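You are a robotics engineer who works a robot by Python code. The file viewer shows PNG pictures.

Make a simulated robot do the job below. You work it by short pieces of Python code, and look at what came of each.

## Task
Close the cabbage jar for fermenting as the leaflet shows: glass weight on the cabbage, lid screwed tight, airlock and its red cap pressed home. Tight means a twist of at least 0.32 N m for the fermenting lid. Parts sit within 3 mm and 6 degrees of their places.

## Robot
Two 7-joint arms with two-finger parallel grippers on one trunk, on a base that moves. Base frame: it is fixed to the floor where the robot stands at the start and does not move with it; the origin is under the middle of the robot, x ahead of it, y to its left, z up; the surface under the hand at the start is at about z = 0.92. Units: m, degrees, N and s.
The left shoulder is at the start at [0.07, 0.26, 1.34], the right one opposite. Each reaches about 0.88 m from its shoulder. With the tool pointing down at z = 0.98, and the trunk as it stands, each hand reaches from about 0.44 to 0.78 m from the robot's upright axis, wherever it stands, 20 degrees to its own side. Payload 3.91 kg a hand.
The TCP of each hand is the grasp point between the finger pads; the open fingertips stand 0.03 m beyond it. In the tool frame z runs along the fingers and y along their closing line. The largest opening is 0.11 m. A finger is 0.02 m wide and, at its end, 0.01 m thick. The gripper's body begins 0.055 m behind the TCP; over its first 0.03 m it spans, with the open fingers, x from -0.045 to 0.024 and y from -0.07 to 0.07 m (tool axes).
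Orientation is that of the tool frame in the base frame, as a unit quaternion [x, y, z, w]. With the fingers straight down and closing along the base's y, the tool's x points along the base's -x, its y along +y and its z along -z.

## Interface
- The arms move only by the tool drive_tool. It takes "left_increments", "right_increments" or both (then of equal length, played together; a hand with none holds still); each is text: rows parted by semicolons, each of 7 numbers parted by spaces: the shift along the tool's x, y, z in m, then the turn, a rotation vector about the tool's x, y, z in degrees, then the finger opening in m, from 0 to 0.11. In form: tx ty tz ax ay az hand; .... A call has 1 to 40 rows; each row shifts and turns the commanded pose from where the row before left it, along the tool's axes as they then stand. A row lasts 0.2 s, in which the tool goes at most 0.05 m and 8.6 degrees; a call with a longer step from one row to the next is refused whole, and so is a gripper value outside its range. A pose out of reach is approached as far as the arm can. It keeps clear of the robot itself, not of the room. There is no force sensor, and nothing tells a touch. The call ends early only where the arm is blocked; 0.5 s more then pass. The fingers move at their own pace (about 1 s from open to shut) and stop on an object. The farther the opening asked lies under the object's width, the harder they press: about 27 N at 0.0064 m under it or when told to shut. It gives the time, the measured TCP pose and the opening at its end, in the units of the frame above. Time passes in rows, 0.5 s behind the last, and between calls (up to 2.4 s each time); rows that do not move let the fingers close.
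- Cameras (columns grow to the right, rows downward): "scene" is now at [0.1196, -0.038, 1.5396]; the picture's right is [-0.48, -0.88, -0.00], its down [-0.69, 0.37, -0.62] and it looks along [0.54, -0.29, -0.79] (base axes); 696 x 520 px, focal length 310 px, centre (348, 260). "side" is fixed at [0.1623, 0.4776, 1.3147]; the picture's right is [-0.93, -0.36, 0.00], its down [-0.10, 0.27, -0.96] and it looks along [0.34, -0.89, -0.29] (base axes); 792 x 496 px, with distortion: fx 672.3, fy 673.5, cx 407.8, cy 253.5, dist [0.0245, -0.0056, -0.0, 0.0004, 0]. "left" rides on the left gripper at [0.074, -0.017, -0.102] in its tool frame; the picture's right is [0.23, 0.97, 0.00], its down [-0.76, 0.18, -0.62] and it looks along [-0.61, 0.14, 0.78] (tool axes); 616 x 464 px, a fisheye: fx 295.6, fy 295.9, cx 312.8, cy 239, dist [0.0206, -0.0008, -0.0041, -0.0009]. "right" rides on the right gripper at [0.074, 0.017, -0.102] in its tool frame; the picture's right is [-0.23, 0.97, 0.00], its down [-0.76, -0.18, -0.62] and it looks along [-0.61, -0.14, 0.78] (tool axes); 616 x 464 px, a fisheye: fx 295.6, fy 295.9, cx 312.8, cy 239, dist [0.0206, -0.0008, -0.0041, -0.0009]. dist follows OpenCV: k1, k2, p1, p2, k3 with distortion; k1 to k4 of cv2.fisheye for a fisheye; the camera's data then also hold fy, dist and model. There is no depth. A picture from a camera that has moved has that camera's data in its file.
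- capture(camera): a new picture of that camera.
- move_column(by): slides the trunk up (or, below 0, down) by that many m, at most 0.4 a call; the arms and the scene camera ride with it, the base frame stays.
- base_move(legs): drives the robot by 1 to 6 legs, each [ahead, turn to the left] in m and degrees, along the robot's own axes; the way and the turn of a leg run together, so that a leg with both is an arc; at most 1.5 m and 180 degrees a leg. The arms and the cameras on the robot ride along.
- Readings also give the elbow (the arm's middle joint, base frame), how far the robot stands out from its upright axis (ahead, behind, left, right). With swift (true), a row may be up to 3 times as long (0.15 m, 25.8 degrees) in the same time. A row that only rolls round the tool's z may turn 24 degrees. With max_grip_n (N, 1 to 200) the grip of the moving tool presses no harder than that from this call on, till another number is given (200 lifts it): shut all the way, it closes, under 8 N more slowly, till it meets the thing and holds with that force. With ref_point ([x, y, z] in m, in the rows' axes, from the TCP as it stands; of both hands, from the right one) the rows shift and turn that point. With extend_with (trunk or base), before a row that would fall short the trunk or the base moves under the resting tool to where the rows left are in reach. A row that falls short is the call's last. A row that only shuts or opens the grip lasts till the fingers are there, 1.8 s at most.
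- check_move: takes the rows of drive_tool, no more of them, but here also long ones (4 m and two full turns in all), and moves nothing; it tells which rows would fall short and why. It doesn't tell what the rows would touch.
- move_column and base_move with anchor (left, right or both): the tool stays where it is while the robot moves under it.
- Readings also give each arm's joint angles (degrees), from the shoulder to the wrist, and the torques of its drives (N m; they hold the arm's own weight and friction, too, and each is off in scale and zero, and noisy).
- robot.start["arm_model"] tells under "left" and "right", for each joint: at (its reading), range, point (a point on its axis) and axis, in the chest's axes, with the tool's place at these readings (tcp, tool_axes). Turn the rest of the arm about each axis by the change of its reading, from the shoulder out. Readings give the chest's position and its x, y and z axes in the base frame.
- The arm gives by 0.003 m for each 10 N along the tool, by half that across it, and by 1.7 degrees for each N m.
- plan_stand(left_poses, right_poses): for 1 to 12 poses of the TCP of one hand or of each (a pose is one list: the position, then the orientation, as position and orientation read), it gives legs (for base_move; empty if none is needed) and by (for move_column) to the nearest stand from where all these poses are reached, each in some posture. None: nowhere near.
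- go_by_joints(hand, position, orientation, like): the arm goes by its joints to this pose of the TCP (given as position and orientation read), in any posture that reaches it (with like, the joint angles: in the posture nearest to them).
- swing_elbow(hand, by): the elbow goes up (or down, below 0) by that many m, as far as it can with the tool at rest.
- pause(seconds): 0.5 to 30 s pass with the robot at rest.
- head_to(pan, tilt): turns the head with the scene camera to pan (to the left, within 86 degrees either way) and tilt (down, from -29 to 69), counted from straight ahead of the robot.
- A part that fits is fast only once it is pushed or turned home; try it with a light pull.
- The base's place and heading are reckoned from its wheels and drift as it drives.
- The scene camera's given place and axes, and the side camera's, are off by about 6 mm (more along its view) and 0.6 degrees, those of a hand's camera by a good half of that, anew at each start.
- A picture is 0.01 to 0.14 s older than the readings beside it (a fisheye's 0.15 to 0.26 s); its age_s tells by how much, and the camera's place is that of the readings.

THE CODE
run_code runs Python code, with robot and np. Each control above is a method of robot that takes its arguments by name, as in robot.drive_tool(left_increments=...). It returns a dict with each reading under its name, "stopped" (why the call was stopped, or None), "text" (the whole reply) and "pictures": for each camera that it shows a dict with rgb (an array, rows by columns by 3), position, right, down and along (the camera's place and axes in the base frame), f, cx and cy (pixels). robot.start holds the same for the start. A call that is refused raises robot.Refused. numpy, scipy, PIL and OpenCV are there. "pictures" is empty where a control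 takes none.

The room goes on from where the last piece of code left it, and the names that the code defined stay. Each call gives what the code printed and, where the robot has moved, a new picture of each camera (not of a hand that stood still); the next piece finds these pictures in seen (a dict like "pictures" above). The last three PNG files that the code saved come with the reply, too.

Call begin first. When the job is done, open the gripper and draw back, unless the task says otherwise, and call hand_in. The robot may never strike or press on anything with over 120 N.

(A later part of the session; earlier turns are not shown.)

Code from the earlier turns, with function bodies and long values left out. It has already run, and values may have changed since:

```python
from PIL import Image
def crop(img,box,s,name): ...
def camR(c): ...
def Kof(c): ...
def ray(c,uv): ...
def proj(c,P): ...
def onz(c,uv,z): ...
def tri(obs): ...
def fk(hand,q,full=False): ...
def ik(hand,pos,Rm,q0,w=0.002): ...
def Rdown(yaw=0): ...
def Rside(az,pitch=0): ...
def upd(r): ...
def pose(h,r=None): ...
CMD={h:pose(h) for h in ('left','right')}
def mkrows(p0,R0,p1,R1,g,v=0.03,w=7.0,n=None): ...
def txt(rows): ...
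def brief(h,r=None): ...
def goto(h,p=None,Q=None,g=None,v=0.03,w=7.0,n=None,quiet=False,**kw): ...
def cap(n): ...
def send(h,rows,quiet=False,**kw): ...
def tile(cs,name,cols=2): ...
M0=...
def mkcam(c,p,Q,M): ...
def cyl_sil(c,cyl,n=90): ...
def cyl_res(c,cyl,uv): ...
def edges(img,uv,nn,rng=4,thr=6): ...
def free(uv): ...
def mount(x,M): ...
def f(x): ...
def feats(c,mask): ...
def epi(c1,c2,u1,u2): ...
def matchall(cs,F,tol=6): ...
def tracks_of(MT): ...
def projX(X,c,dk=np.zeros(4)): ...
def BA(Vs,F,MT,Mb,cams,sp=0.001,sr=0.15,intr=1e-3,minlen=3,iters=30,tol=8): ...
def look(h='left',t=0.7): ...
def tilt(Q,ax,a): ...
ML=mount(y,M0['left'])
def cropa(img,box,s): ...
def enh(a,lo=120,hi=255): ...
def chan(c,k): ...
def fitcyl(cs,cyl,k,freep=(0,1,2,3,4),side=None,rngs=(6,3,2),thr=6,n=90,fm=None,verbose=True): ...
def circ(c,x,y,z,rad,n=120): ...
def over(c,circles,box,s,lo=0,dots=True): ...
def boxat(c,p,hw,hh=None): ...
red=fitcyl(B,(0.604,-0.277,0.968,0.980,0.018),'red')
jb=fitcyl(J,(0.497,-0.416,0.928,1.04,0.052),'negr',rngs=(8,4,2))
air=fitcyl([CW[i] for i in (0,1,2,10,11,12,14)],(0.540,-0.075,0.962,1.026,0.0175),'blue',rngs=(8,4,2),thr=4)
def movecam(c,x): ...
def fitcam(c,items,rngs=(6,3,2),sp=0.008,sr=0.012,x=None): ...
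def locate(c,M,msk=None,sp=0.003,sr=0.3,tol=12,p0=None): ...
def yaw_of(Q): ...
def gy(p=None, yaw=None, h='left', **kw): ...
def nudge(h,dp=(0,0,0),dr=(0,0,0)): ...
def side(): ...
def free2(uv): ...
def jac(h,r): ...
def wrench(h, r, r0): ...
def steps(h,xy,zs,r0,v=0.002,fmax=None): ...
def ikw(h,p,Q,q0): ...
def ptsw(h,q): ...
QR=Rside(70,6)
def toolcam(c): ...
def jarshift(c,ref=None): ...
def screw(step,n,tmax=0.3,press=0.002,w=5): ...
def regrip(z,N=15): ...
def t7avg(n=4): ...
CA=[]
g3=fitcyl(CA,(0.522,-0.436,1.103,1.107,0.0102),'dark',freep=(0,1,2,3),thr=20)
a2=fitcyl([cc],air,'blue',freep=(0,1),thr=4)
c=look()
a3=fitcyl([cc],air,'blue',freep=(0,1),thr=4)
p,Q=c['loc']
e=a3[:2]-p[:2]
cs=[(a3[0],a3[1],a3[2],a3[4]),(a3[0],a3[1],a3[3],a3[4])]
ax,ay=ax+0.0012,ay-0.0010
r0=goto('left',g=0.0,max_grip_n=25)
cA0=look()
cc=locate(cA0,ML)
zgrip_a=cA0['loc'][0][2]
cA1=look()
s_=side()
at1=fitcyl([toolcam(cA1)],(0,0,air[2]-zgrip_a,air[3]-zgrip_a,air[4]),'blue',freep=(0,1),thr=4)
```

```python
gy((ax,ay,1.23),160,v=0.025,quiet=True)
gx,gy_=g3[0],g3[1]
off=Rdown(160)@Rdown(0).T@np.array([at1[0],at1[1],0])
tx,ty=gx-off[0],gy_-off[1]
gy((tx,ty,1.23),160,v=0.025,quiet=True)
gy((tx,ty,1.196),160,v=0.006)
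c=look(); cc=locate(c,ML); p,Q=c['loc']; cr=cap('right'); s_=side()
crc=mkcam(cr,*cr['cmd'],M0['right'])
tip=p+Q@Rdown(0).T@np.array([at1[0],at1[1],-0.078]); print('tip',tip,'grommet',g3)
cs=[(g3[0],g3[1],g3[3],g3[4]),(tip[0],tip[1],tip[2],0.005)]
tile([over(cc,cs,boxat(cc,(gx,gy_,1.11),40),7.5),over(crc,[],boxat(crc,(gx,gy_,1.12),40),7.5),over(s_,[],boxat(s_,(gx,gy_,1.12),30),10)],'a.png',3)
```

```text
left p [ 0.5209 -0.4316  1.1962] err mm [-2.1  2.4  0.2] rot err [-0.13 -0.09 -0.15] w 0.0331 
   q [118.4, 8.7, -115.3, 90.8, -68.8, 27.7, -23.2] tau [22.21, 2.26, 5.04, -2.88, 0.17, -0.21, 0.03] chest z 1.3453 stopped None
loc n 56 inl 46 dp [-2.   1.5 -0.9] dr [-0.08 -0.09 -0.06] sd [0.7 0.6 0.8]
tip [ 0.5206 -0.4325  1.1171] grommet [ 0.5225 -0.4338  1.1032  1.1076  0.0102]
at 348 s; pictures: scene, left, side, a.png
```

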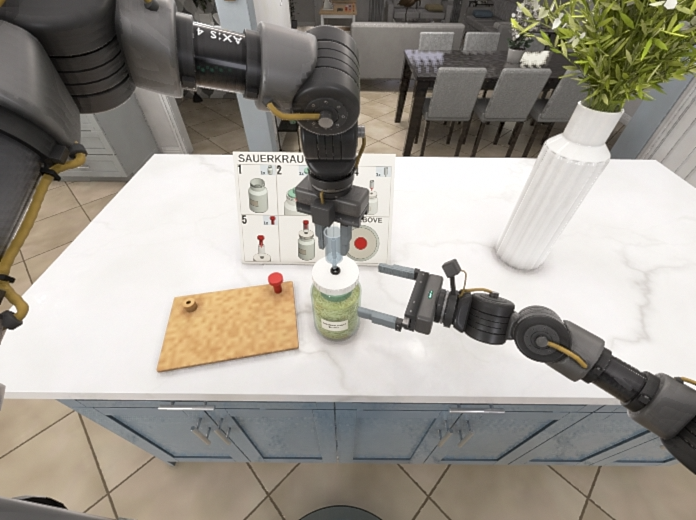

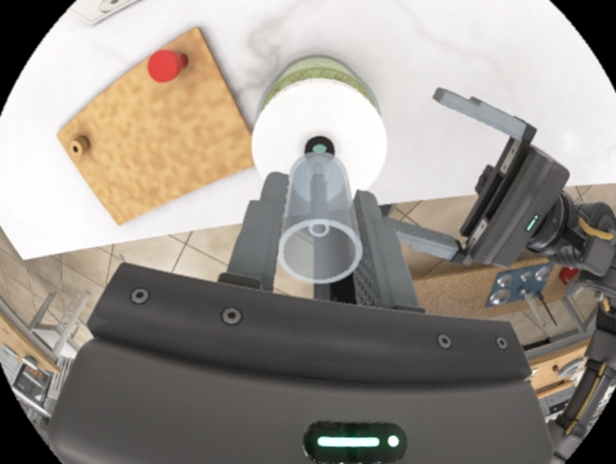

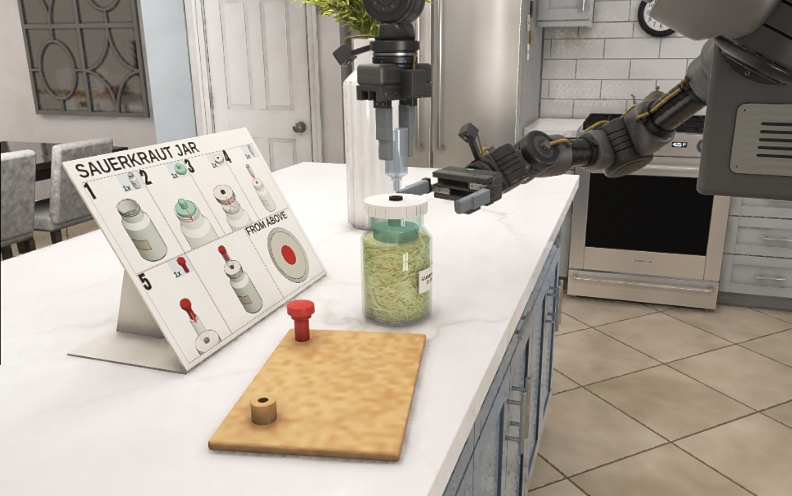

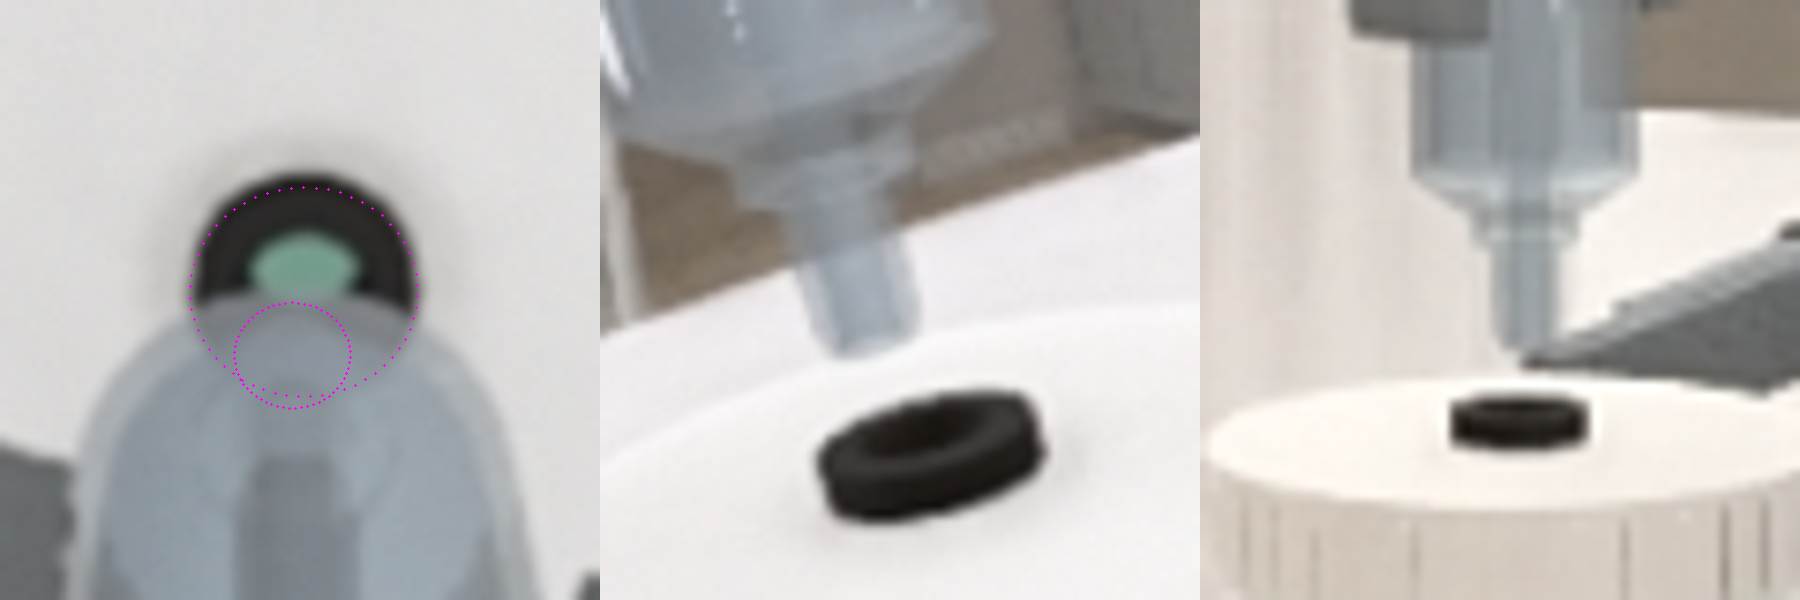

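```python
tx+=0.0018; ty-=0.0011
gy((tx,ty,1.190),160,v=0.003)
def chk(ztip,hw=40):
    c=look(); cc=locate(c,ML); p,Q=c['loc']; cr=cap('right'); s_=side()
    crc=mkcam(cr,*cr['cmd'],M0['right'])
    return c,cc,p,Q,crc,s_
c,cc,p,Q,crc,s_=chk(0)
xr=fitcam(crc,[(g3,'dark',None)],rngs=(8,4,2),sp=0.002,sr=0.006); crc=movecam(crc,xr)
xs2=fitcam(s_,[(g3,'dark',None)],rngs=(3,2),sp=0.002,sr=0.002); s_=movecam(s_,xs2)
tip=p+Q@Rdown(0).T@np.array([at1[0],at1[1],-0.078]); print('tip',tip,(tip[:2]-g3[:2])*1000)
cs=[(g3[0],g3[1],g3[3],g3[4]),(tip[0],tip[1],tip[2],0.005)]
axis=[(g3[0],g3[1],z,0.0055) for z in (g3[3],1.117,1.124)]
tile([over(cc,cs,boxat(cc,(gx,gy_,1.11),40),7.5),over(crc,axis,boxat(crc,(gx,gy_,1.115),30),10),over(s_,axis,boxat(s_,(gx,gy_,1.115),20),15)],'a.png',3)
```

```text
left p [ 0.5243 -0.434   1.1905] err mm [-0.5  1.1  0.5] rot err [-0.13 -0.09 -0.15] w 0.0331 
   q [117.8, 8.3, -115.6, 90.1, -68.6, 27.4, -23.5] tau [22.04, 1.71, 5.03, -2.87, 0.32, -0.22, 0.02] chest z 1.345 stopped None
loc n 60 inl 52 dp [-1.4  0.5  0.2] dr [-0.04 -0.12 -0.14] sd [0.7 0.6 0.7]
cam [ 0.348  -1.8954 -0.0772] [ 0.1119 -0.2505 -0.0525] [90] 0.15
cam [-14.6964  43.0232   0.0246] [-0.744   0.0142 -0.0062] [90] 0.15
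tip [ 0.5231 -0.4345  1.1122] [ 0.5827 -0.6345]
at 350 s; pictures: scene, left, side, a.png
```

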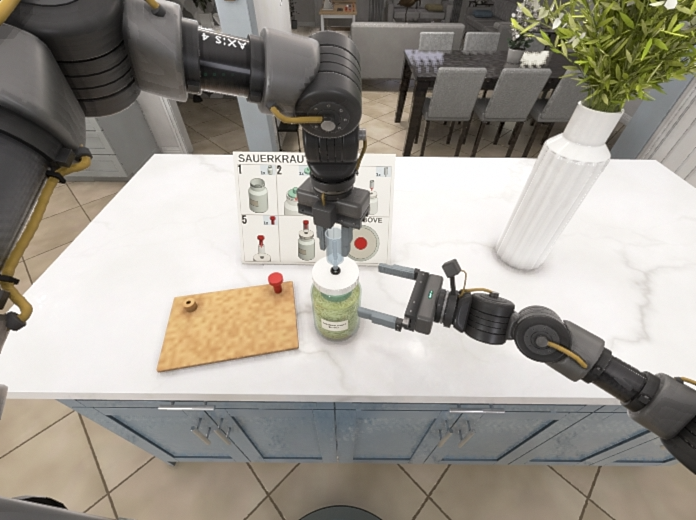

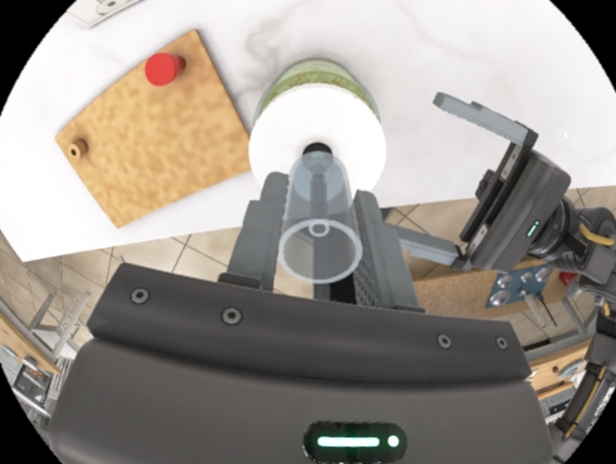

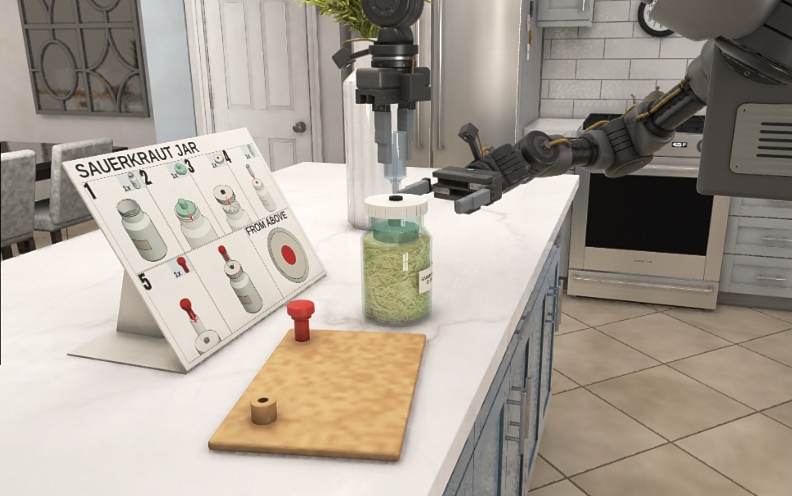

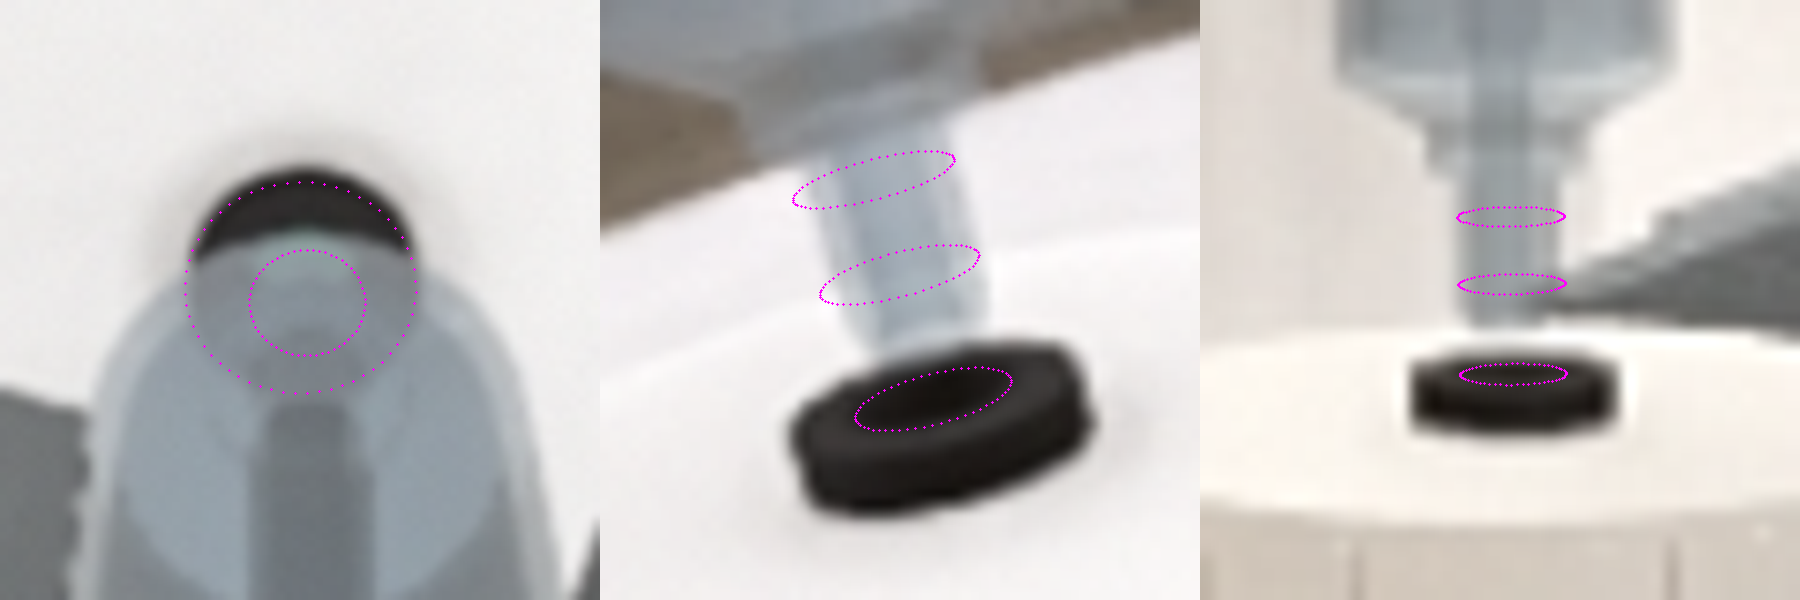

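```python
tx-=0.0005; ty+=0.0005
r0=gy((tx,ty,1.188),160,v=0.002)
steps('left',(tx,ty),[1.185,1.182,1.179,1.176,1.174,1.172,1.170,1.168,1.166],r0,fmax=14)
def view(z=1.115,cs=[]):
    c=look(); cc=locate(c,ML); cr=cap('right'); s_=side(); crc=movecam(mkcam(cr,*cr['cmd'],M0['right']),xr); print('tcp',c['loc'][0])
    tile([cropa(c['rgb'],(245,140,395,290),4),over(crc,cs,boxat(crc,(gx,gy_,z),30),10),over(s_,cs,boxat(s_,(gx,gy_,z),20),15)],'a.png',3); return c,crc
c,crc=view()
at2=fitcyl([toolcam(c)],at1,'blue',freep=(0,1,3),side='far',thr=4)
```

```text
left p [ 0.5218 -0.4348  1.1893] err mm [-2.5 -0.2  1.3] rot err [-0.13 -0.09 -0.15] w 0.0331 
   q [117.6, 8.3, -115.5, 90.3, -68.5, 27.1, -23.3] tau [21.76, 1.94, 4.98, -2.49, 0.17, -0.14, -0.12] chest z 1.345 stopped None
z 1.1850 lag mm [-2.3 -0.3  0.3] F [ 0.5 -0.2  1.1] M [-0.11  0.07  0.16] w 0.0331
z 1.1820 lag mm [-0.6  0.5 -0.7] F [-0.6  0.1 -1.1] M [-0.14 -0.17  0.17] w 0.0331
z 1.1790 lag mm [-0.5  1.5  0.6] F [-1.2  0.1  0.5] M [-0.09 -0.25  0.08] w 0.0331
z 1.1760 lag mm [-0.1  0.1 -0.7] F [ 0.7 -0.9  0.1] M [ 0.32 -0.04  0.12] w 0.0331
z 1.1740 lag mm [-2.8  0.2  0.3] F [-0.6  1.6 -0.6] M [-0.15 -0.35  0.14] w 0.0331
z 1.1720 lag mm [-1.2  0.1  0. ] F [-1.  -0.6  0.9] M [0.21 0.15 0.05] w 0.0331
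z 1.1700 lag mm [-3.3  1.3  1. ] F [-3.8  1.9 -1.2] M [-0.26 -0.24  0.07] w 0.0331
z 1.1680 lag mm [-3.   0.8  2.5] F [-3.3 -0.5 -3.9] M [0.13 0.1  0.15] w 0.0331
z 1.1660 lag mm [-3.   0.8  4.5] F [-2.7 -1.6 -9.6] M [0.23 0.26 0.23] w 0.0331
loc n 47 inl 42 dp [-1.4  0.1  3.2] dr [ 0.14 -0.21 -0.11] sd [0.7 0.5 0.8]
tcp [ 0.5229 -0.4345  1.1692]
blue [ 0.0017  0.0004 -0.051   0.0119  0.017 ] n [21] med 0.14
at 357 s; pictures: scene, left, side, a.png
```

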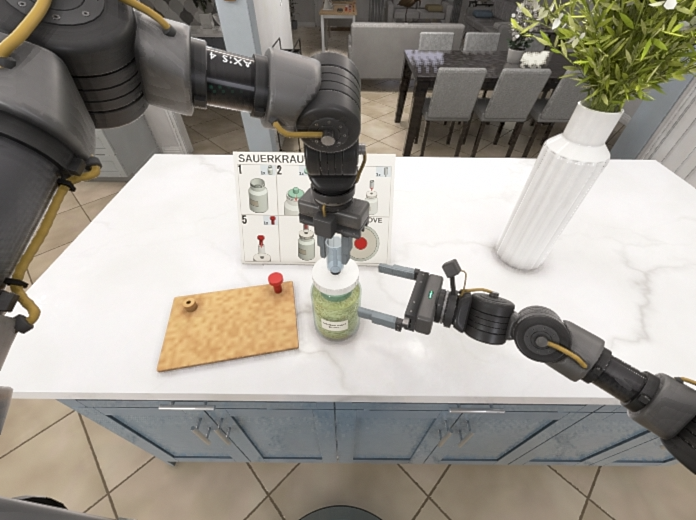

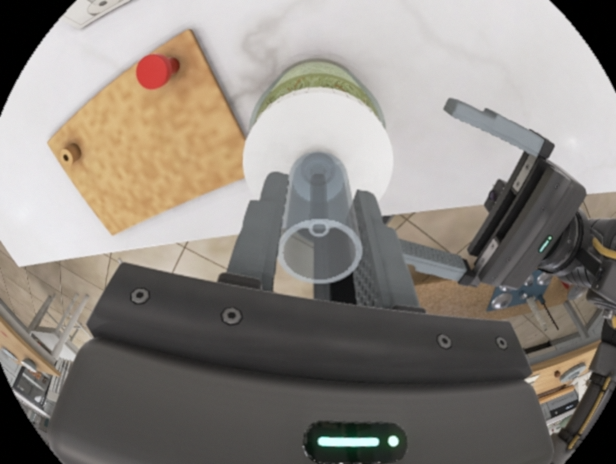

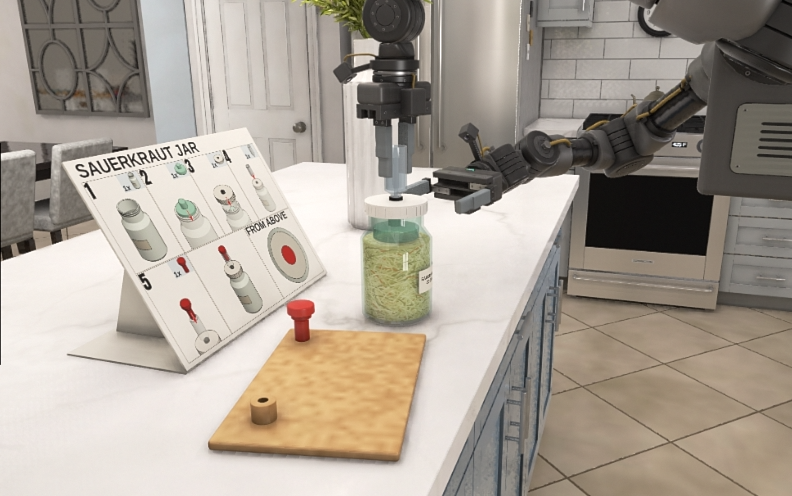

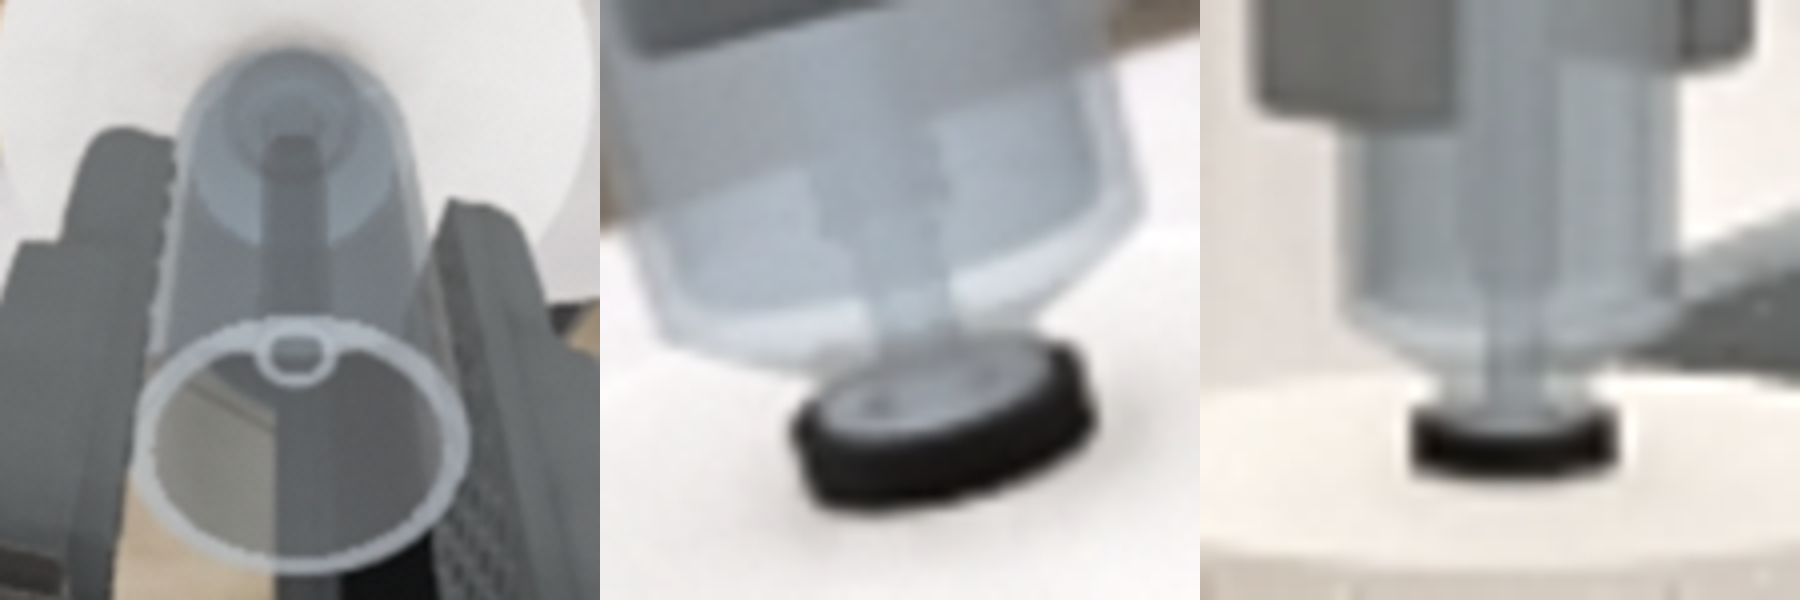

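```python
steps('left',(tx,ty),[1.1645,1.163,1.162],r0,fmax=21)
upd(robot.pause(seconds=0.7))
c,crc=view(); imA=np.array(Image.open('a.png'))
at2=fitcyl([toolcam(c)],at1,'blue',freep=(3,),side='far',thr=4)
print('pull')
steps('left',(tx,ty),[1.167,1.170,1.1712,1.1722],r0)
c,crc=view(); imB=np.array(Image.open('a.png'))
for i in range(3): print(wrench('left',upd(robot.pause(seconds=0.5)),r0)[:3].round(1))
tile([imA,imB],'a.png',1)
```

```text
z 1.1645 lag mm [-3.1  0.8  6. ] F [ -2.7  -1.7 -13.9] M [0.18 0.14 0.14] w 0.0331
z 1.1630 lag mm [-3.1  0.8  7.5] F [ -3.2  -2.1 -16.2] M [0.22 0.13 0.12] w 0.0331
z 1.1620 lag mm [-3.1  0.8  8.5] F [ -5.   -1.5 -19.3] M [-0.   -0.19  0.1 ] w 0.0331
loc n 45 inl 38 dp [-1.4  0.1  7.3] dr [ 0.14 -0.22 -0.1 ] sd [0.7 0.5 0.8]
tcp [ 0.5228 -0.4345  1.1693]
blue [ 0.0005  0.     -0.051   0.0129  0.017 ] n [21] med 0.19
pull
z 1.1670 lag mm [-3.   0.8  3.5] F [-4.3 -0.1 -5.2] M [-0.08 -0.31  0.15] w 0.0331
z 1.1700 lag mm [-3.   0.8  0.5] F [-5.1  1.8  1. ] M [-0.3  -0.4  -0.02] w 0.0331
z 1.1712 lag mm [-3.   0.8 -0.7] F [-2.8 -0.6  3.8] M [0.28 0.04 0.06] w 0.0331
z 1.1722 lag mm [-2.9  0.8 -1.6] F [-2.1 -0.5  6.7] M [0.27 0.06 0.05] w 0.0331
loc n 55 inl 46 dp [-1.4  0.2 -1.8] dr [ 0.02 -0.13 -0.12] sd [0.7 0.5 0.8]
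tcp [ 0.5229 -0.4344  1.1704]
[-0.4 -1.2  5.1]
[-2.2 -0.7  4.9]
[-1.5 -0.8  6.8]
at 364 s; pictures: scene, side, a.png
```

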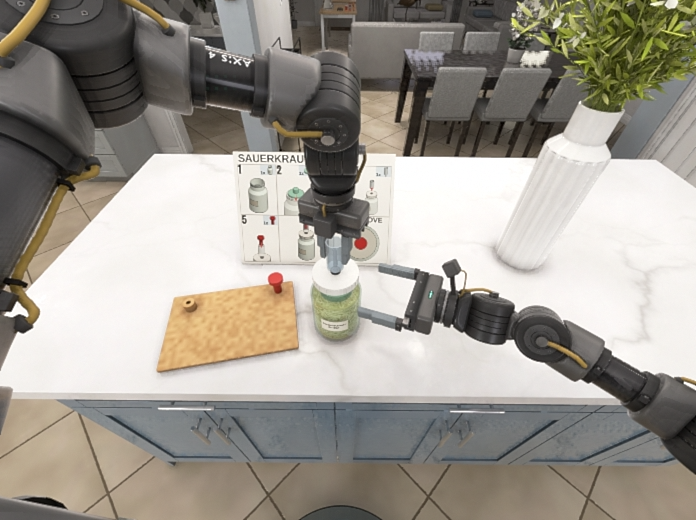

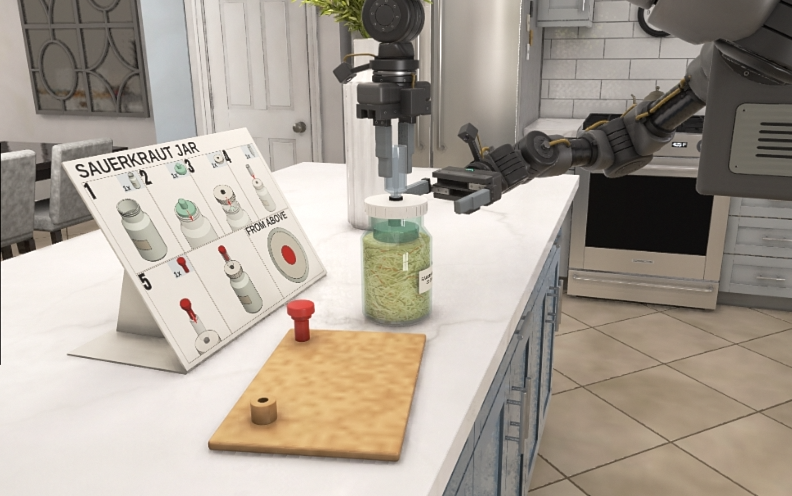

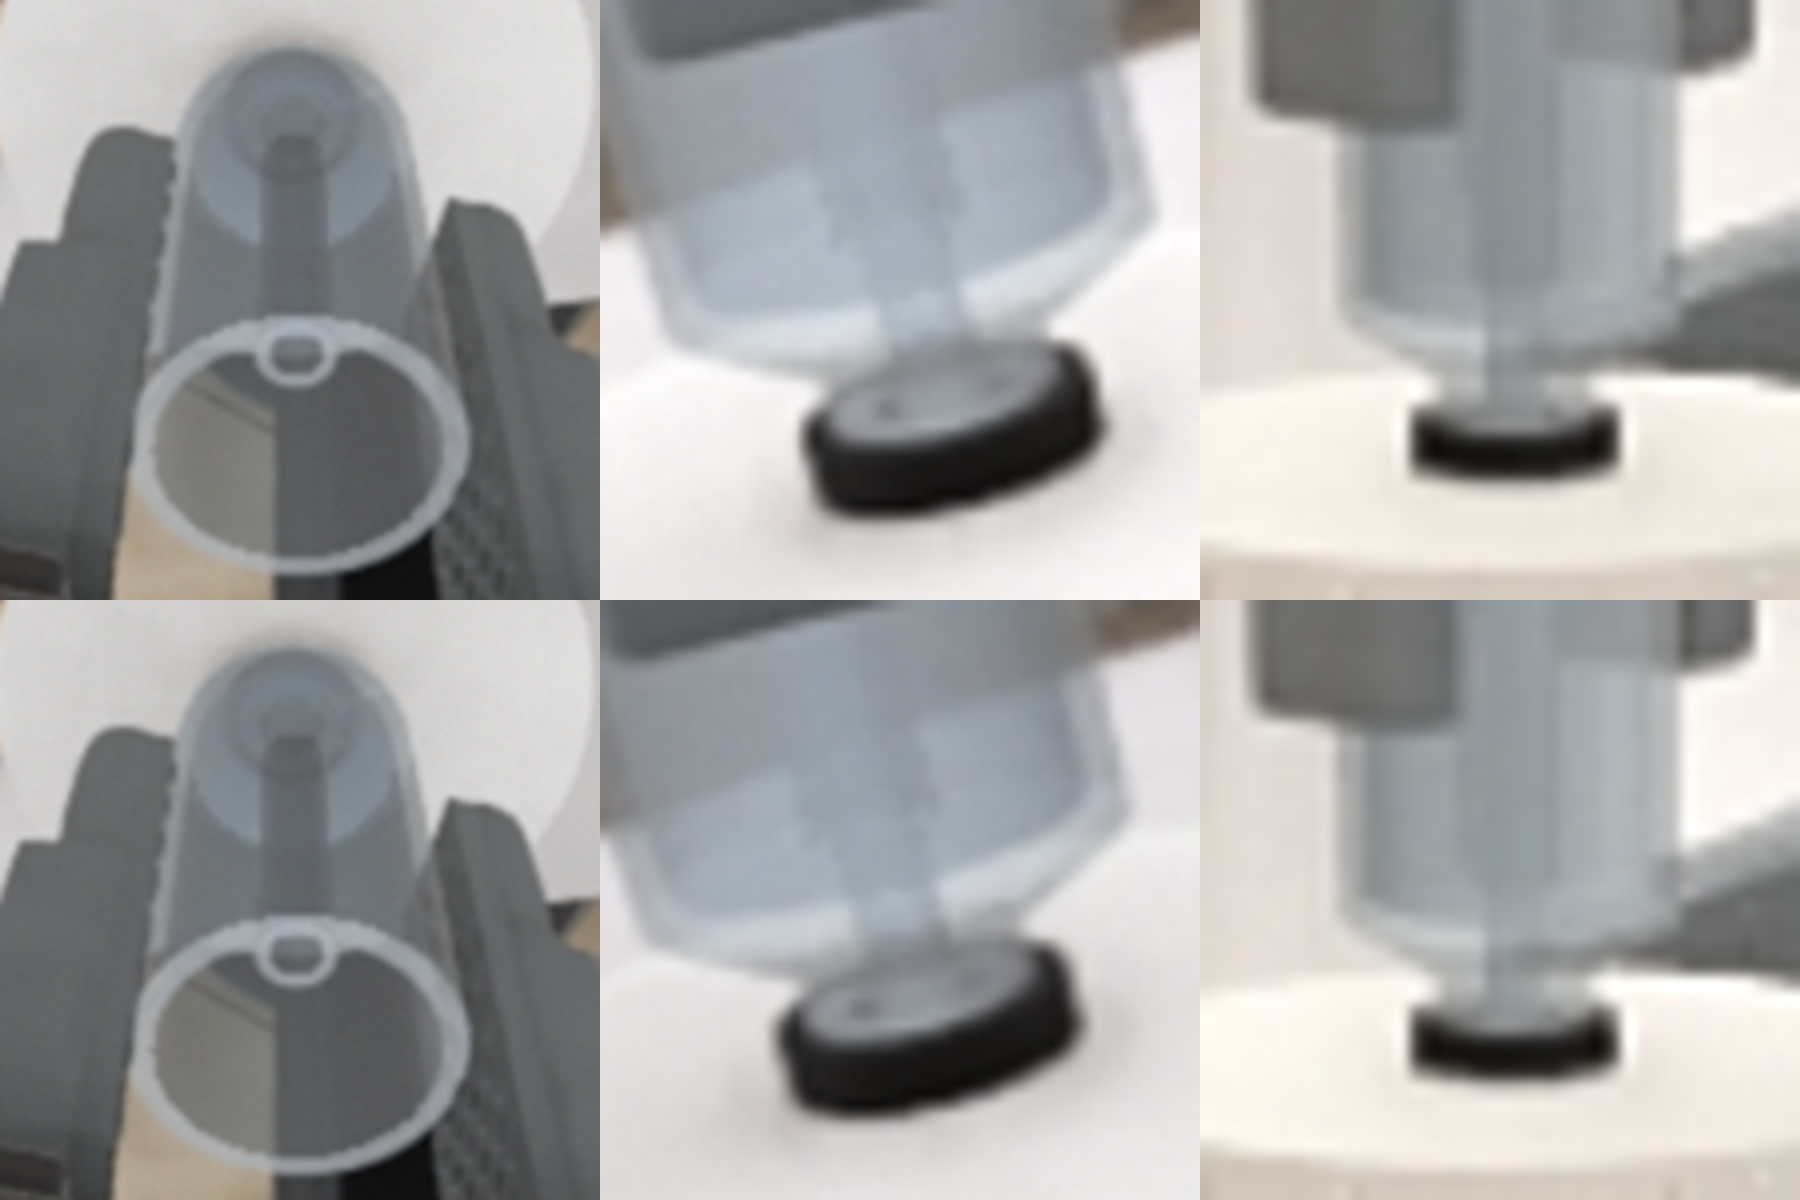

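```python
steps('left',(tx-0.001,ty),[1.166,1.1695],r0)
goto('left',g=0.06,quiet=True)
gy((tx-0.001,ty,1.245),160,v=0.008,quiet=True)
CA=[]
for yaw in (160,250,70):
    gy((tx-0.001,ty,1.245),yaw,quiet=True); c=look(); CA.append(locate(c,ML))
a4=fitcyl(CA,(g3[0],g3[1],1.119,1.183,0.017),'blue',freep=(0,1,3),side='far',thr=2)
a5=fitcyl(CA,(g3[0],g3[1],1.119,1.183,0.017),'negr',freep=(0,1,3),side='far',thr=3)
tile([over(c_,[(a5[0],a5[1],a5[3],a5[4]),(g3[0],g3[1],g3[2],0.047)],boxat(c_,(g3[0],g3[1],1.15),75),4) for c_ in CA],'a.png',3)
```

```text
z 1.1660 lag mm [ 0.1 -0.1  4.1] F [-1.5 -4.2 -9.6] M [0.14 0.53 0.09] w 0.0331
z 1.1695 lag mm [-1.7 -0.9  0.1] F [-3.9 -2.8 -0. ] M [0.15 0.22 0.16] w 0.0331
loc n 69 inl 58 dp [-2.6 -0.1 -0.1] dr [ 0.12  0.   -0.14] sd [0.6 0.6 0.7]
loc n 61 inl 48 dp [-2. -1. -0.] dr [ 0.13  0.07 -0.31] sd [0.4 0.7 0.3]
loc n 75 inl 59 dp [-3.2  0.   1.6] dr [-0.13 -0.08 -0.3 ] sd [0.4 0.6 0.5]
blue [ 0.5224 -0.4339  1.119   1.1835  0.017 ] n [52, 51, 46] med 0.52
negr [ 0.5226 -0.4336  1.119   1.1791  0.017 ] n [44, 42, 36] med 0.67
at 381 s; pictures: scene, left, side, a.png
```

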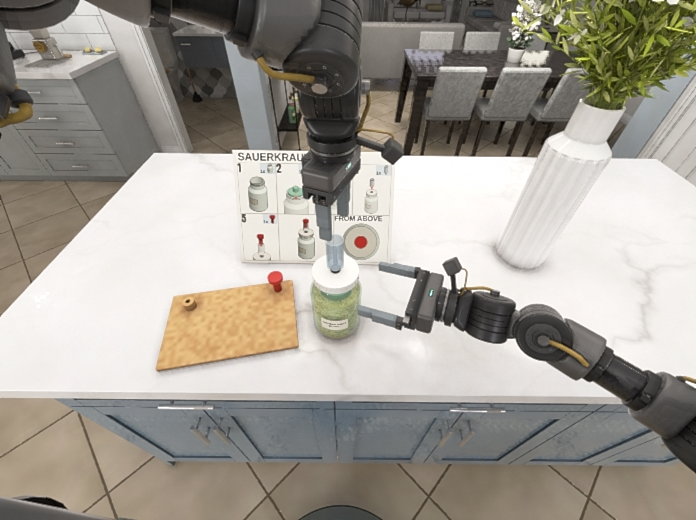

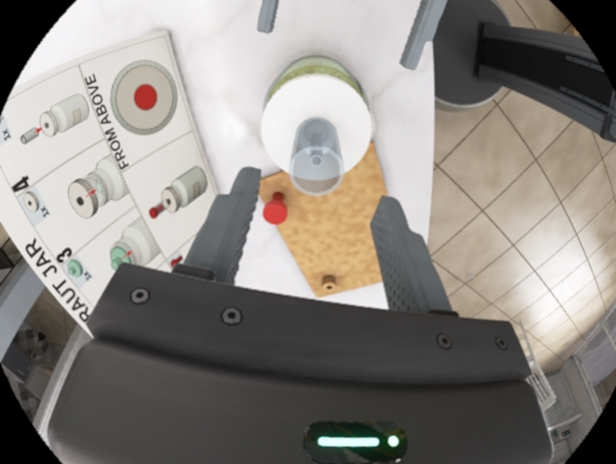

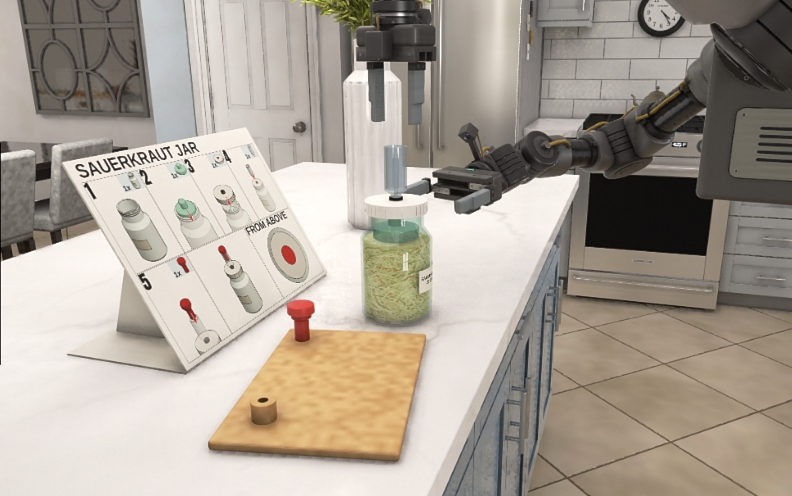

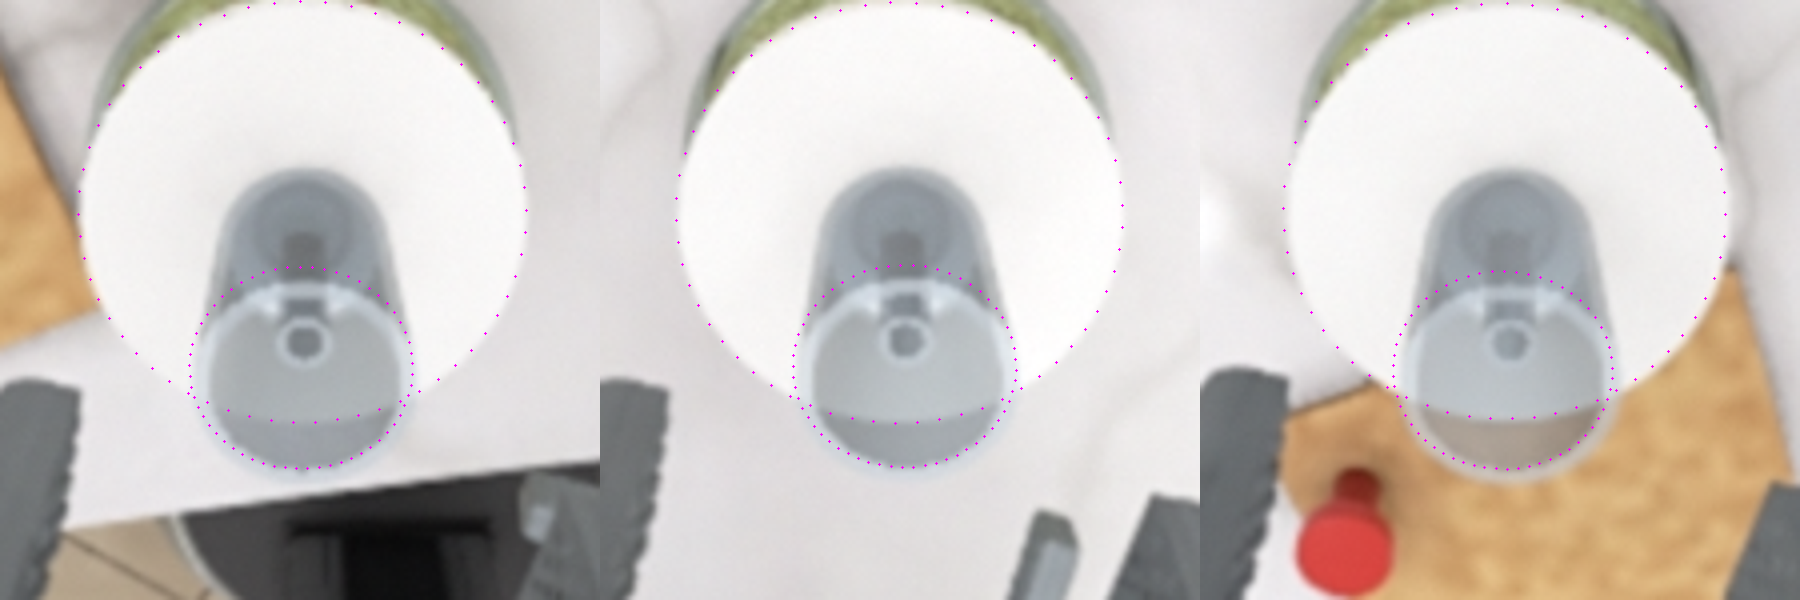

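```python
nudge('left',(-1.8,-0.2,0),(0,0,-0.2))
gy((0.58,-0.30,1.245),160,quiet=True)
goto('right',CMD['right'][0]-0.005*QR[:,2]+[0,0,0.065],v=0.015,quiet=True)
gy((red[0],red[1],1.06),160,v=0.02,quiet=True)
c=look(); cc=locate(c,ML); r2=fitcyl([cc],red,'red',freep=(0,1)); p,Q=c['loc']; e=r2[:2]-p[:2]; print('cap - tcp',e*1000,p)
rx,ry=red[0]+e[0]*0.7,red[1]+e[1]*0.7
gy((rx,ry,1.0035),160,v=0.008)
c=look(); cc=locate(c,ML); r2=fitcyl([cc],red,'red',freep=(0,1)); p,Q=c['loc']; e=r2[:2]-p[:2]; print('cap - tcp',e*1000,p)
s_=side()
cs=[(r2[0],r2[1],r2[3],r2[4])]
tile([over(cc,cs,boxat(cc,(red[0],red[1],0.97),100),3),over(s_,cs,boxat(s_,(red[0],red[1],0.97),40),7.5)],'a.png')
```

```text
loc n 19 inl 9 dp [-2.6  0.1 -0.2] dr [-0.05  0.23 -0.16] sd [0.6 0.6 0.4]
red [ 0.6019 -0.2765  0.9716  0.9828  0.0183] n [81] med 0.18
cap - tcp [ 2.3445 -0.2907] [ 0.5996 -0.2762  1.0598]
left p [ 0.6055 -0.2778  1.0039] err mm [ 1.7 -1.2  0.4] rot err [ 0.06  0.34 -0.28] w 0.0601 
   q [98.3, 20.8, -126.7, 74.8, -59.1, 16.1, -48.5] tau [25.41, -0.5, 4.42, -2.14, 0.26, -0.05, 0.03] chest z 1.3408 stopped None
loc n 6 inl 3 dp [-0.2  1.1 -2.5] dr [ 0.01  0.05 -0.14] sd [0.5 0.7 0.5]
red [ 0.6043 -0.2746  0.9716  0.9828  0.0183] n [77] med 0.57
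cap - tcp [0.6263 0.8352] [ 0.6037 -0.2754  1.001 ]
at 391 s; pictures: scene, right, left, side, a.png
```

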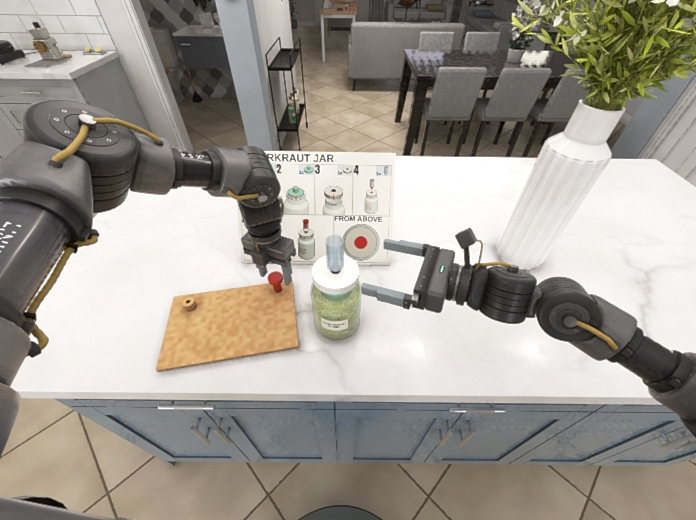

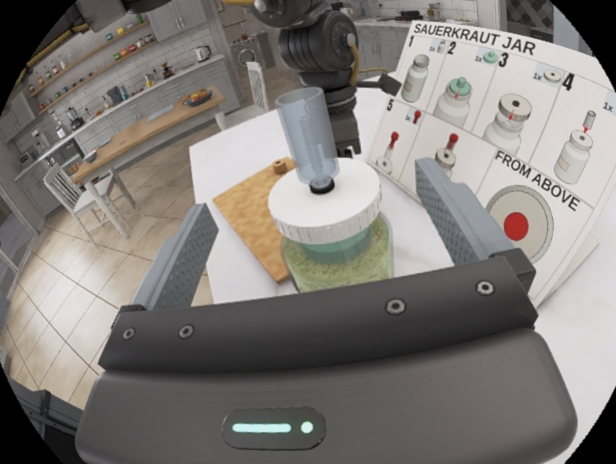

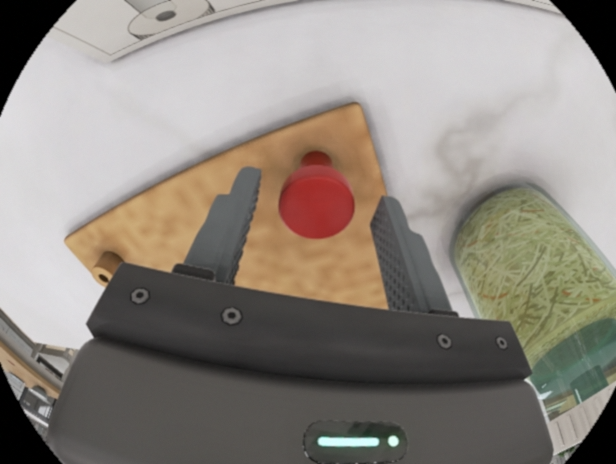

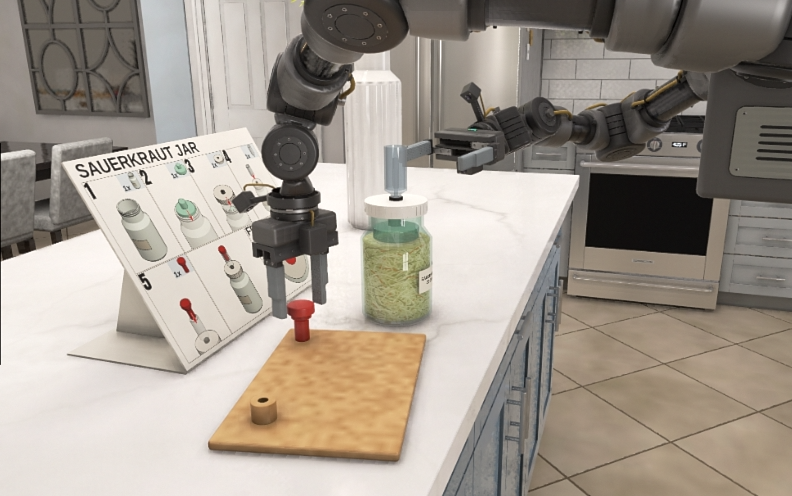

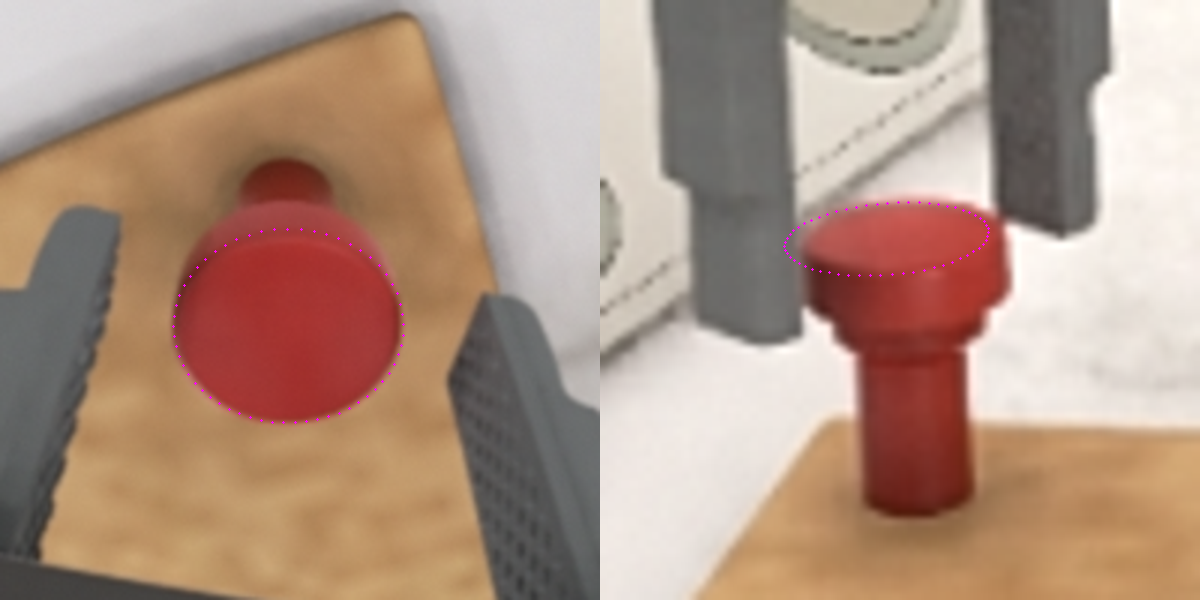

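```python
def capt(c,z): return fitcyl([toolcam(c)],(0,0,red[2]-z,red[3]-z,red[4]),'red',freep=(0,1))
rt=capt(c,1.0035); e=Rdown(160)@Rdown(0).T@np.array([rt[0],rt[1],0]); print(e*1000)
rx+=e[0]; ry+=e[1]
gy((rx,ry,1.003),160)
c=look(); rt=capt(c,1.003)
if np.hypot(rt[0],rt[1])<0.0016:
    goto('left',g=0.044,quiet=True)
    r0=goto('left',g=0.0,max_grip_n=25); upd(robot.pause(seconds=0.5))
    cR0=look(); rt0=capt(cR0,1.003)
    gy((rx,ry,1.02),160,v=0.004,quiet=True); gy((rx,ry,1.06),160,v=0.015)
    cR1=look(); rt1=capt(cR1,1.003); s_=side()
    tile([cropa(cR1['rgb'],(220,100,420,300),3),over(s_,[],boxat(s_,(red[0],red[1],1.02),40),7.5)],'a.png')
```

```text
red [ 0.0015 -0.0008 -0.0319 -0.0207  0.0183] n [79] med 0.19
[-1.1023  1.2674  0.    ]
left p [ 0.6019 -0.2763  1.0041] err mm [-0.8 -1.   1.1] rot err [-0.07  0.25 -0.15] w 0.0601 
   q [98.3, 21.2, -126.6, 75.4, -59.0, 15.8, -48.3] tau [25.05, 0.51, 4.92, -1.57, 0.24, -0.22, -0.03] chest z 1.3408 stopped None
red [-0.0005  0.0001 -0.0314 -0.0202  0.0183] n [81] med 0.19
left p [ 0.6015 -0.2767  1.0038] err mm [-1.2 -1.4  0.8] rot err [-0.11  0.02 -0.15] w 0.0365 
   q [98.3, 21.3, -126.5, 75.8, -59.0, 15.3, -48.0] tau [23.64, -0.33, 4.68, -1.96, 0.21, 0.02, -0.05] chest z 1.3408 stopped None
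red [-0.0002 -0.     -0.0314 -0.0202  0.0183] n [82] med 0.31
left p [ 0.6024 -0.2758  1.06  ] err mm [-0.3 -0.5 -0. ] rot err [-0.11  0.02 -0.15] w 0.0365 
   q [104.1, 22.4, -124.8, 78.7, -63.4, 18.3, -47.7] tau [23.7, -1.07, 5.0, -2.44, 0.19, -0.17, -0.05] chest z 1.3408 stopped None
red [-0.0001 -0.     -0.0314 -0.0202  0.0183] n [81] med 0.26
at 398 s; pictures: scene, left, side, a.png
```

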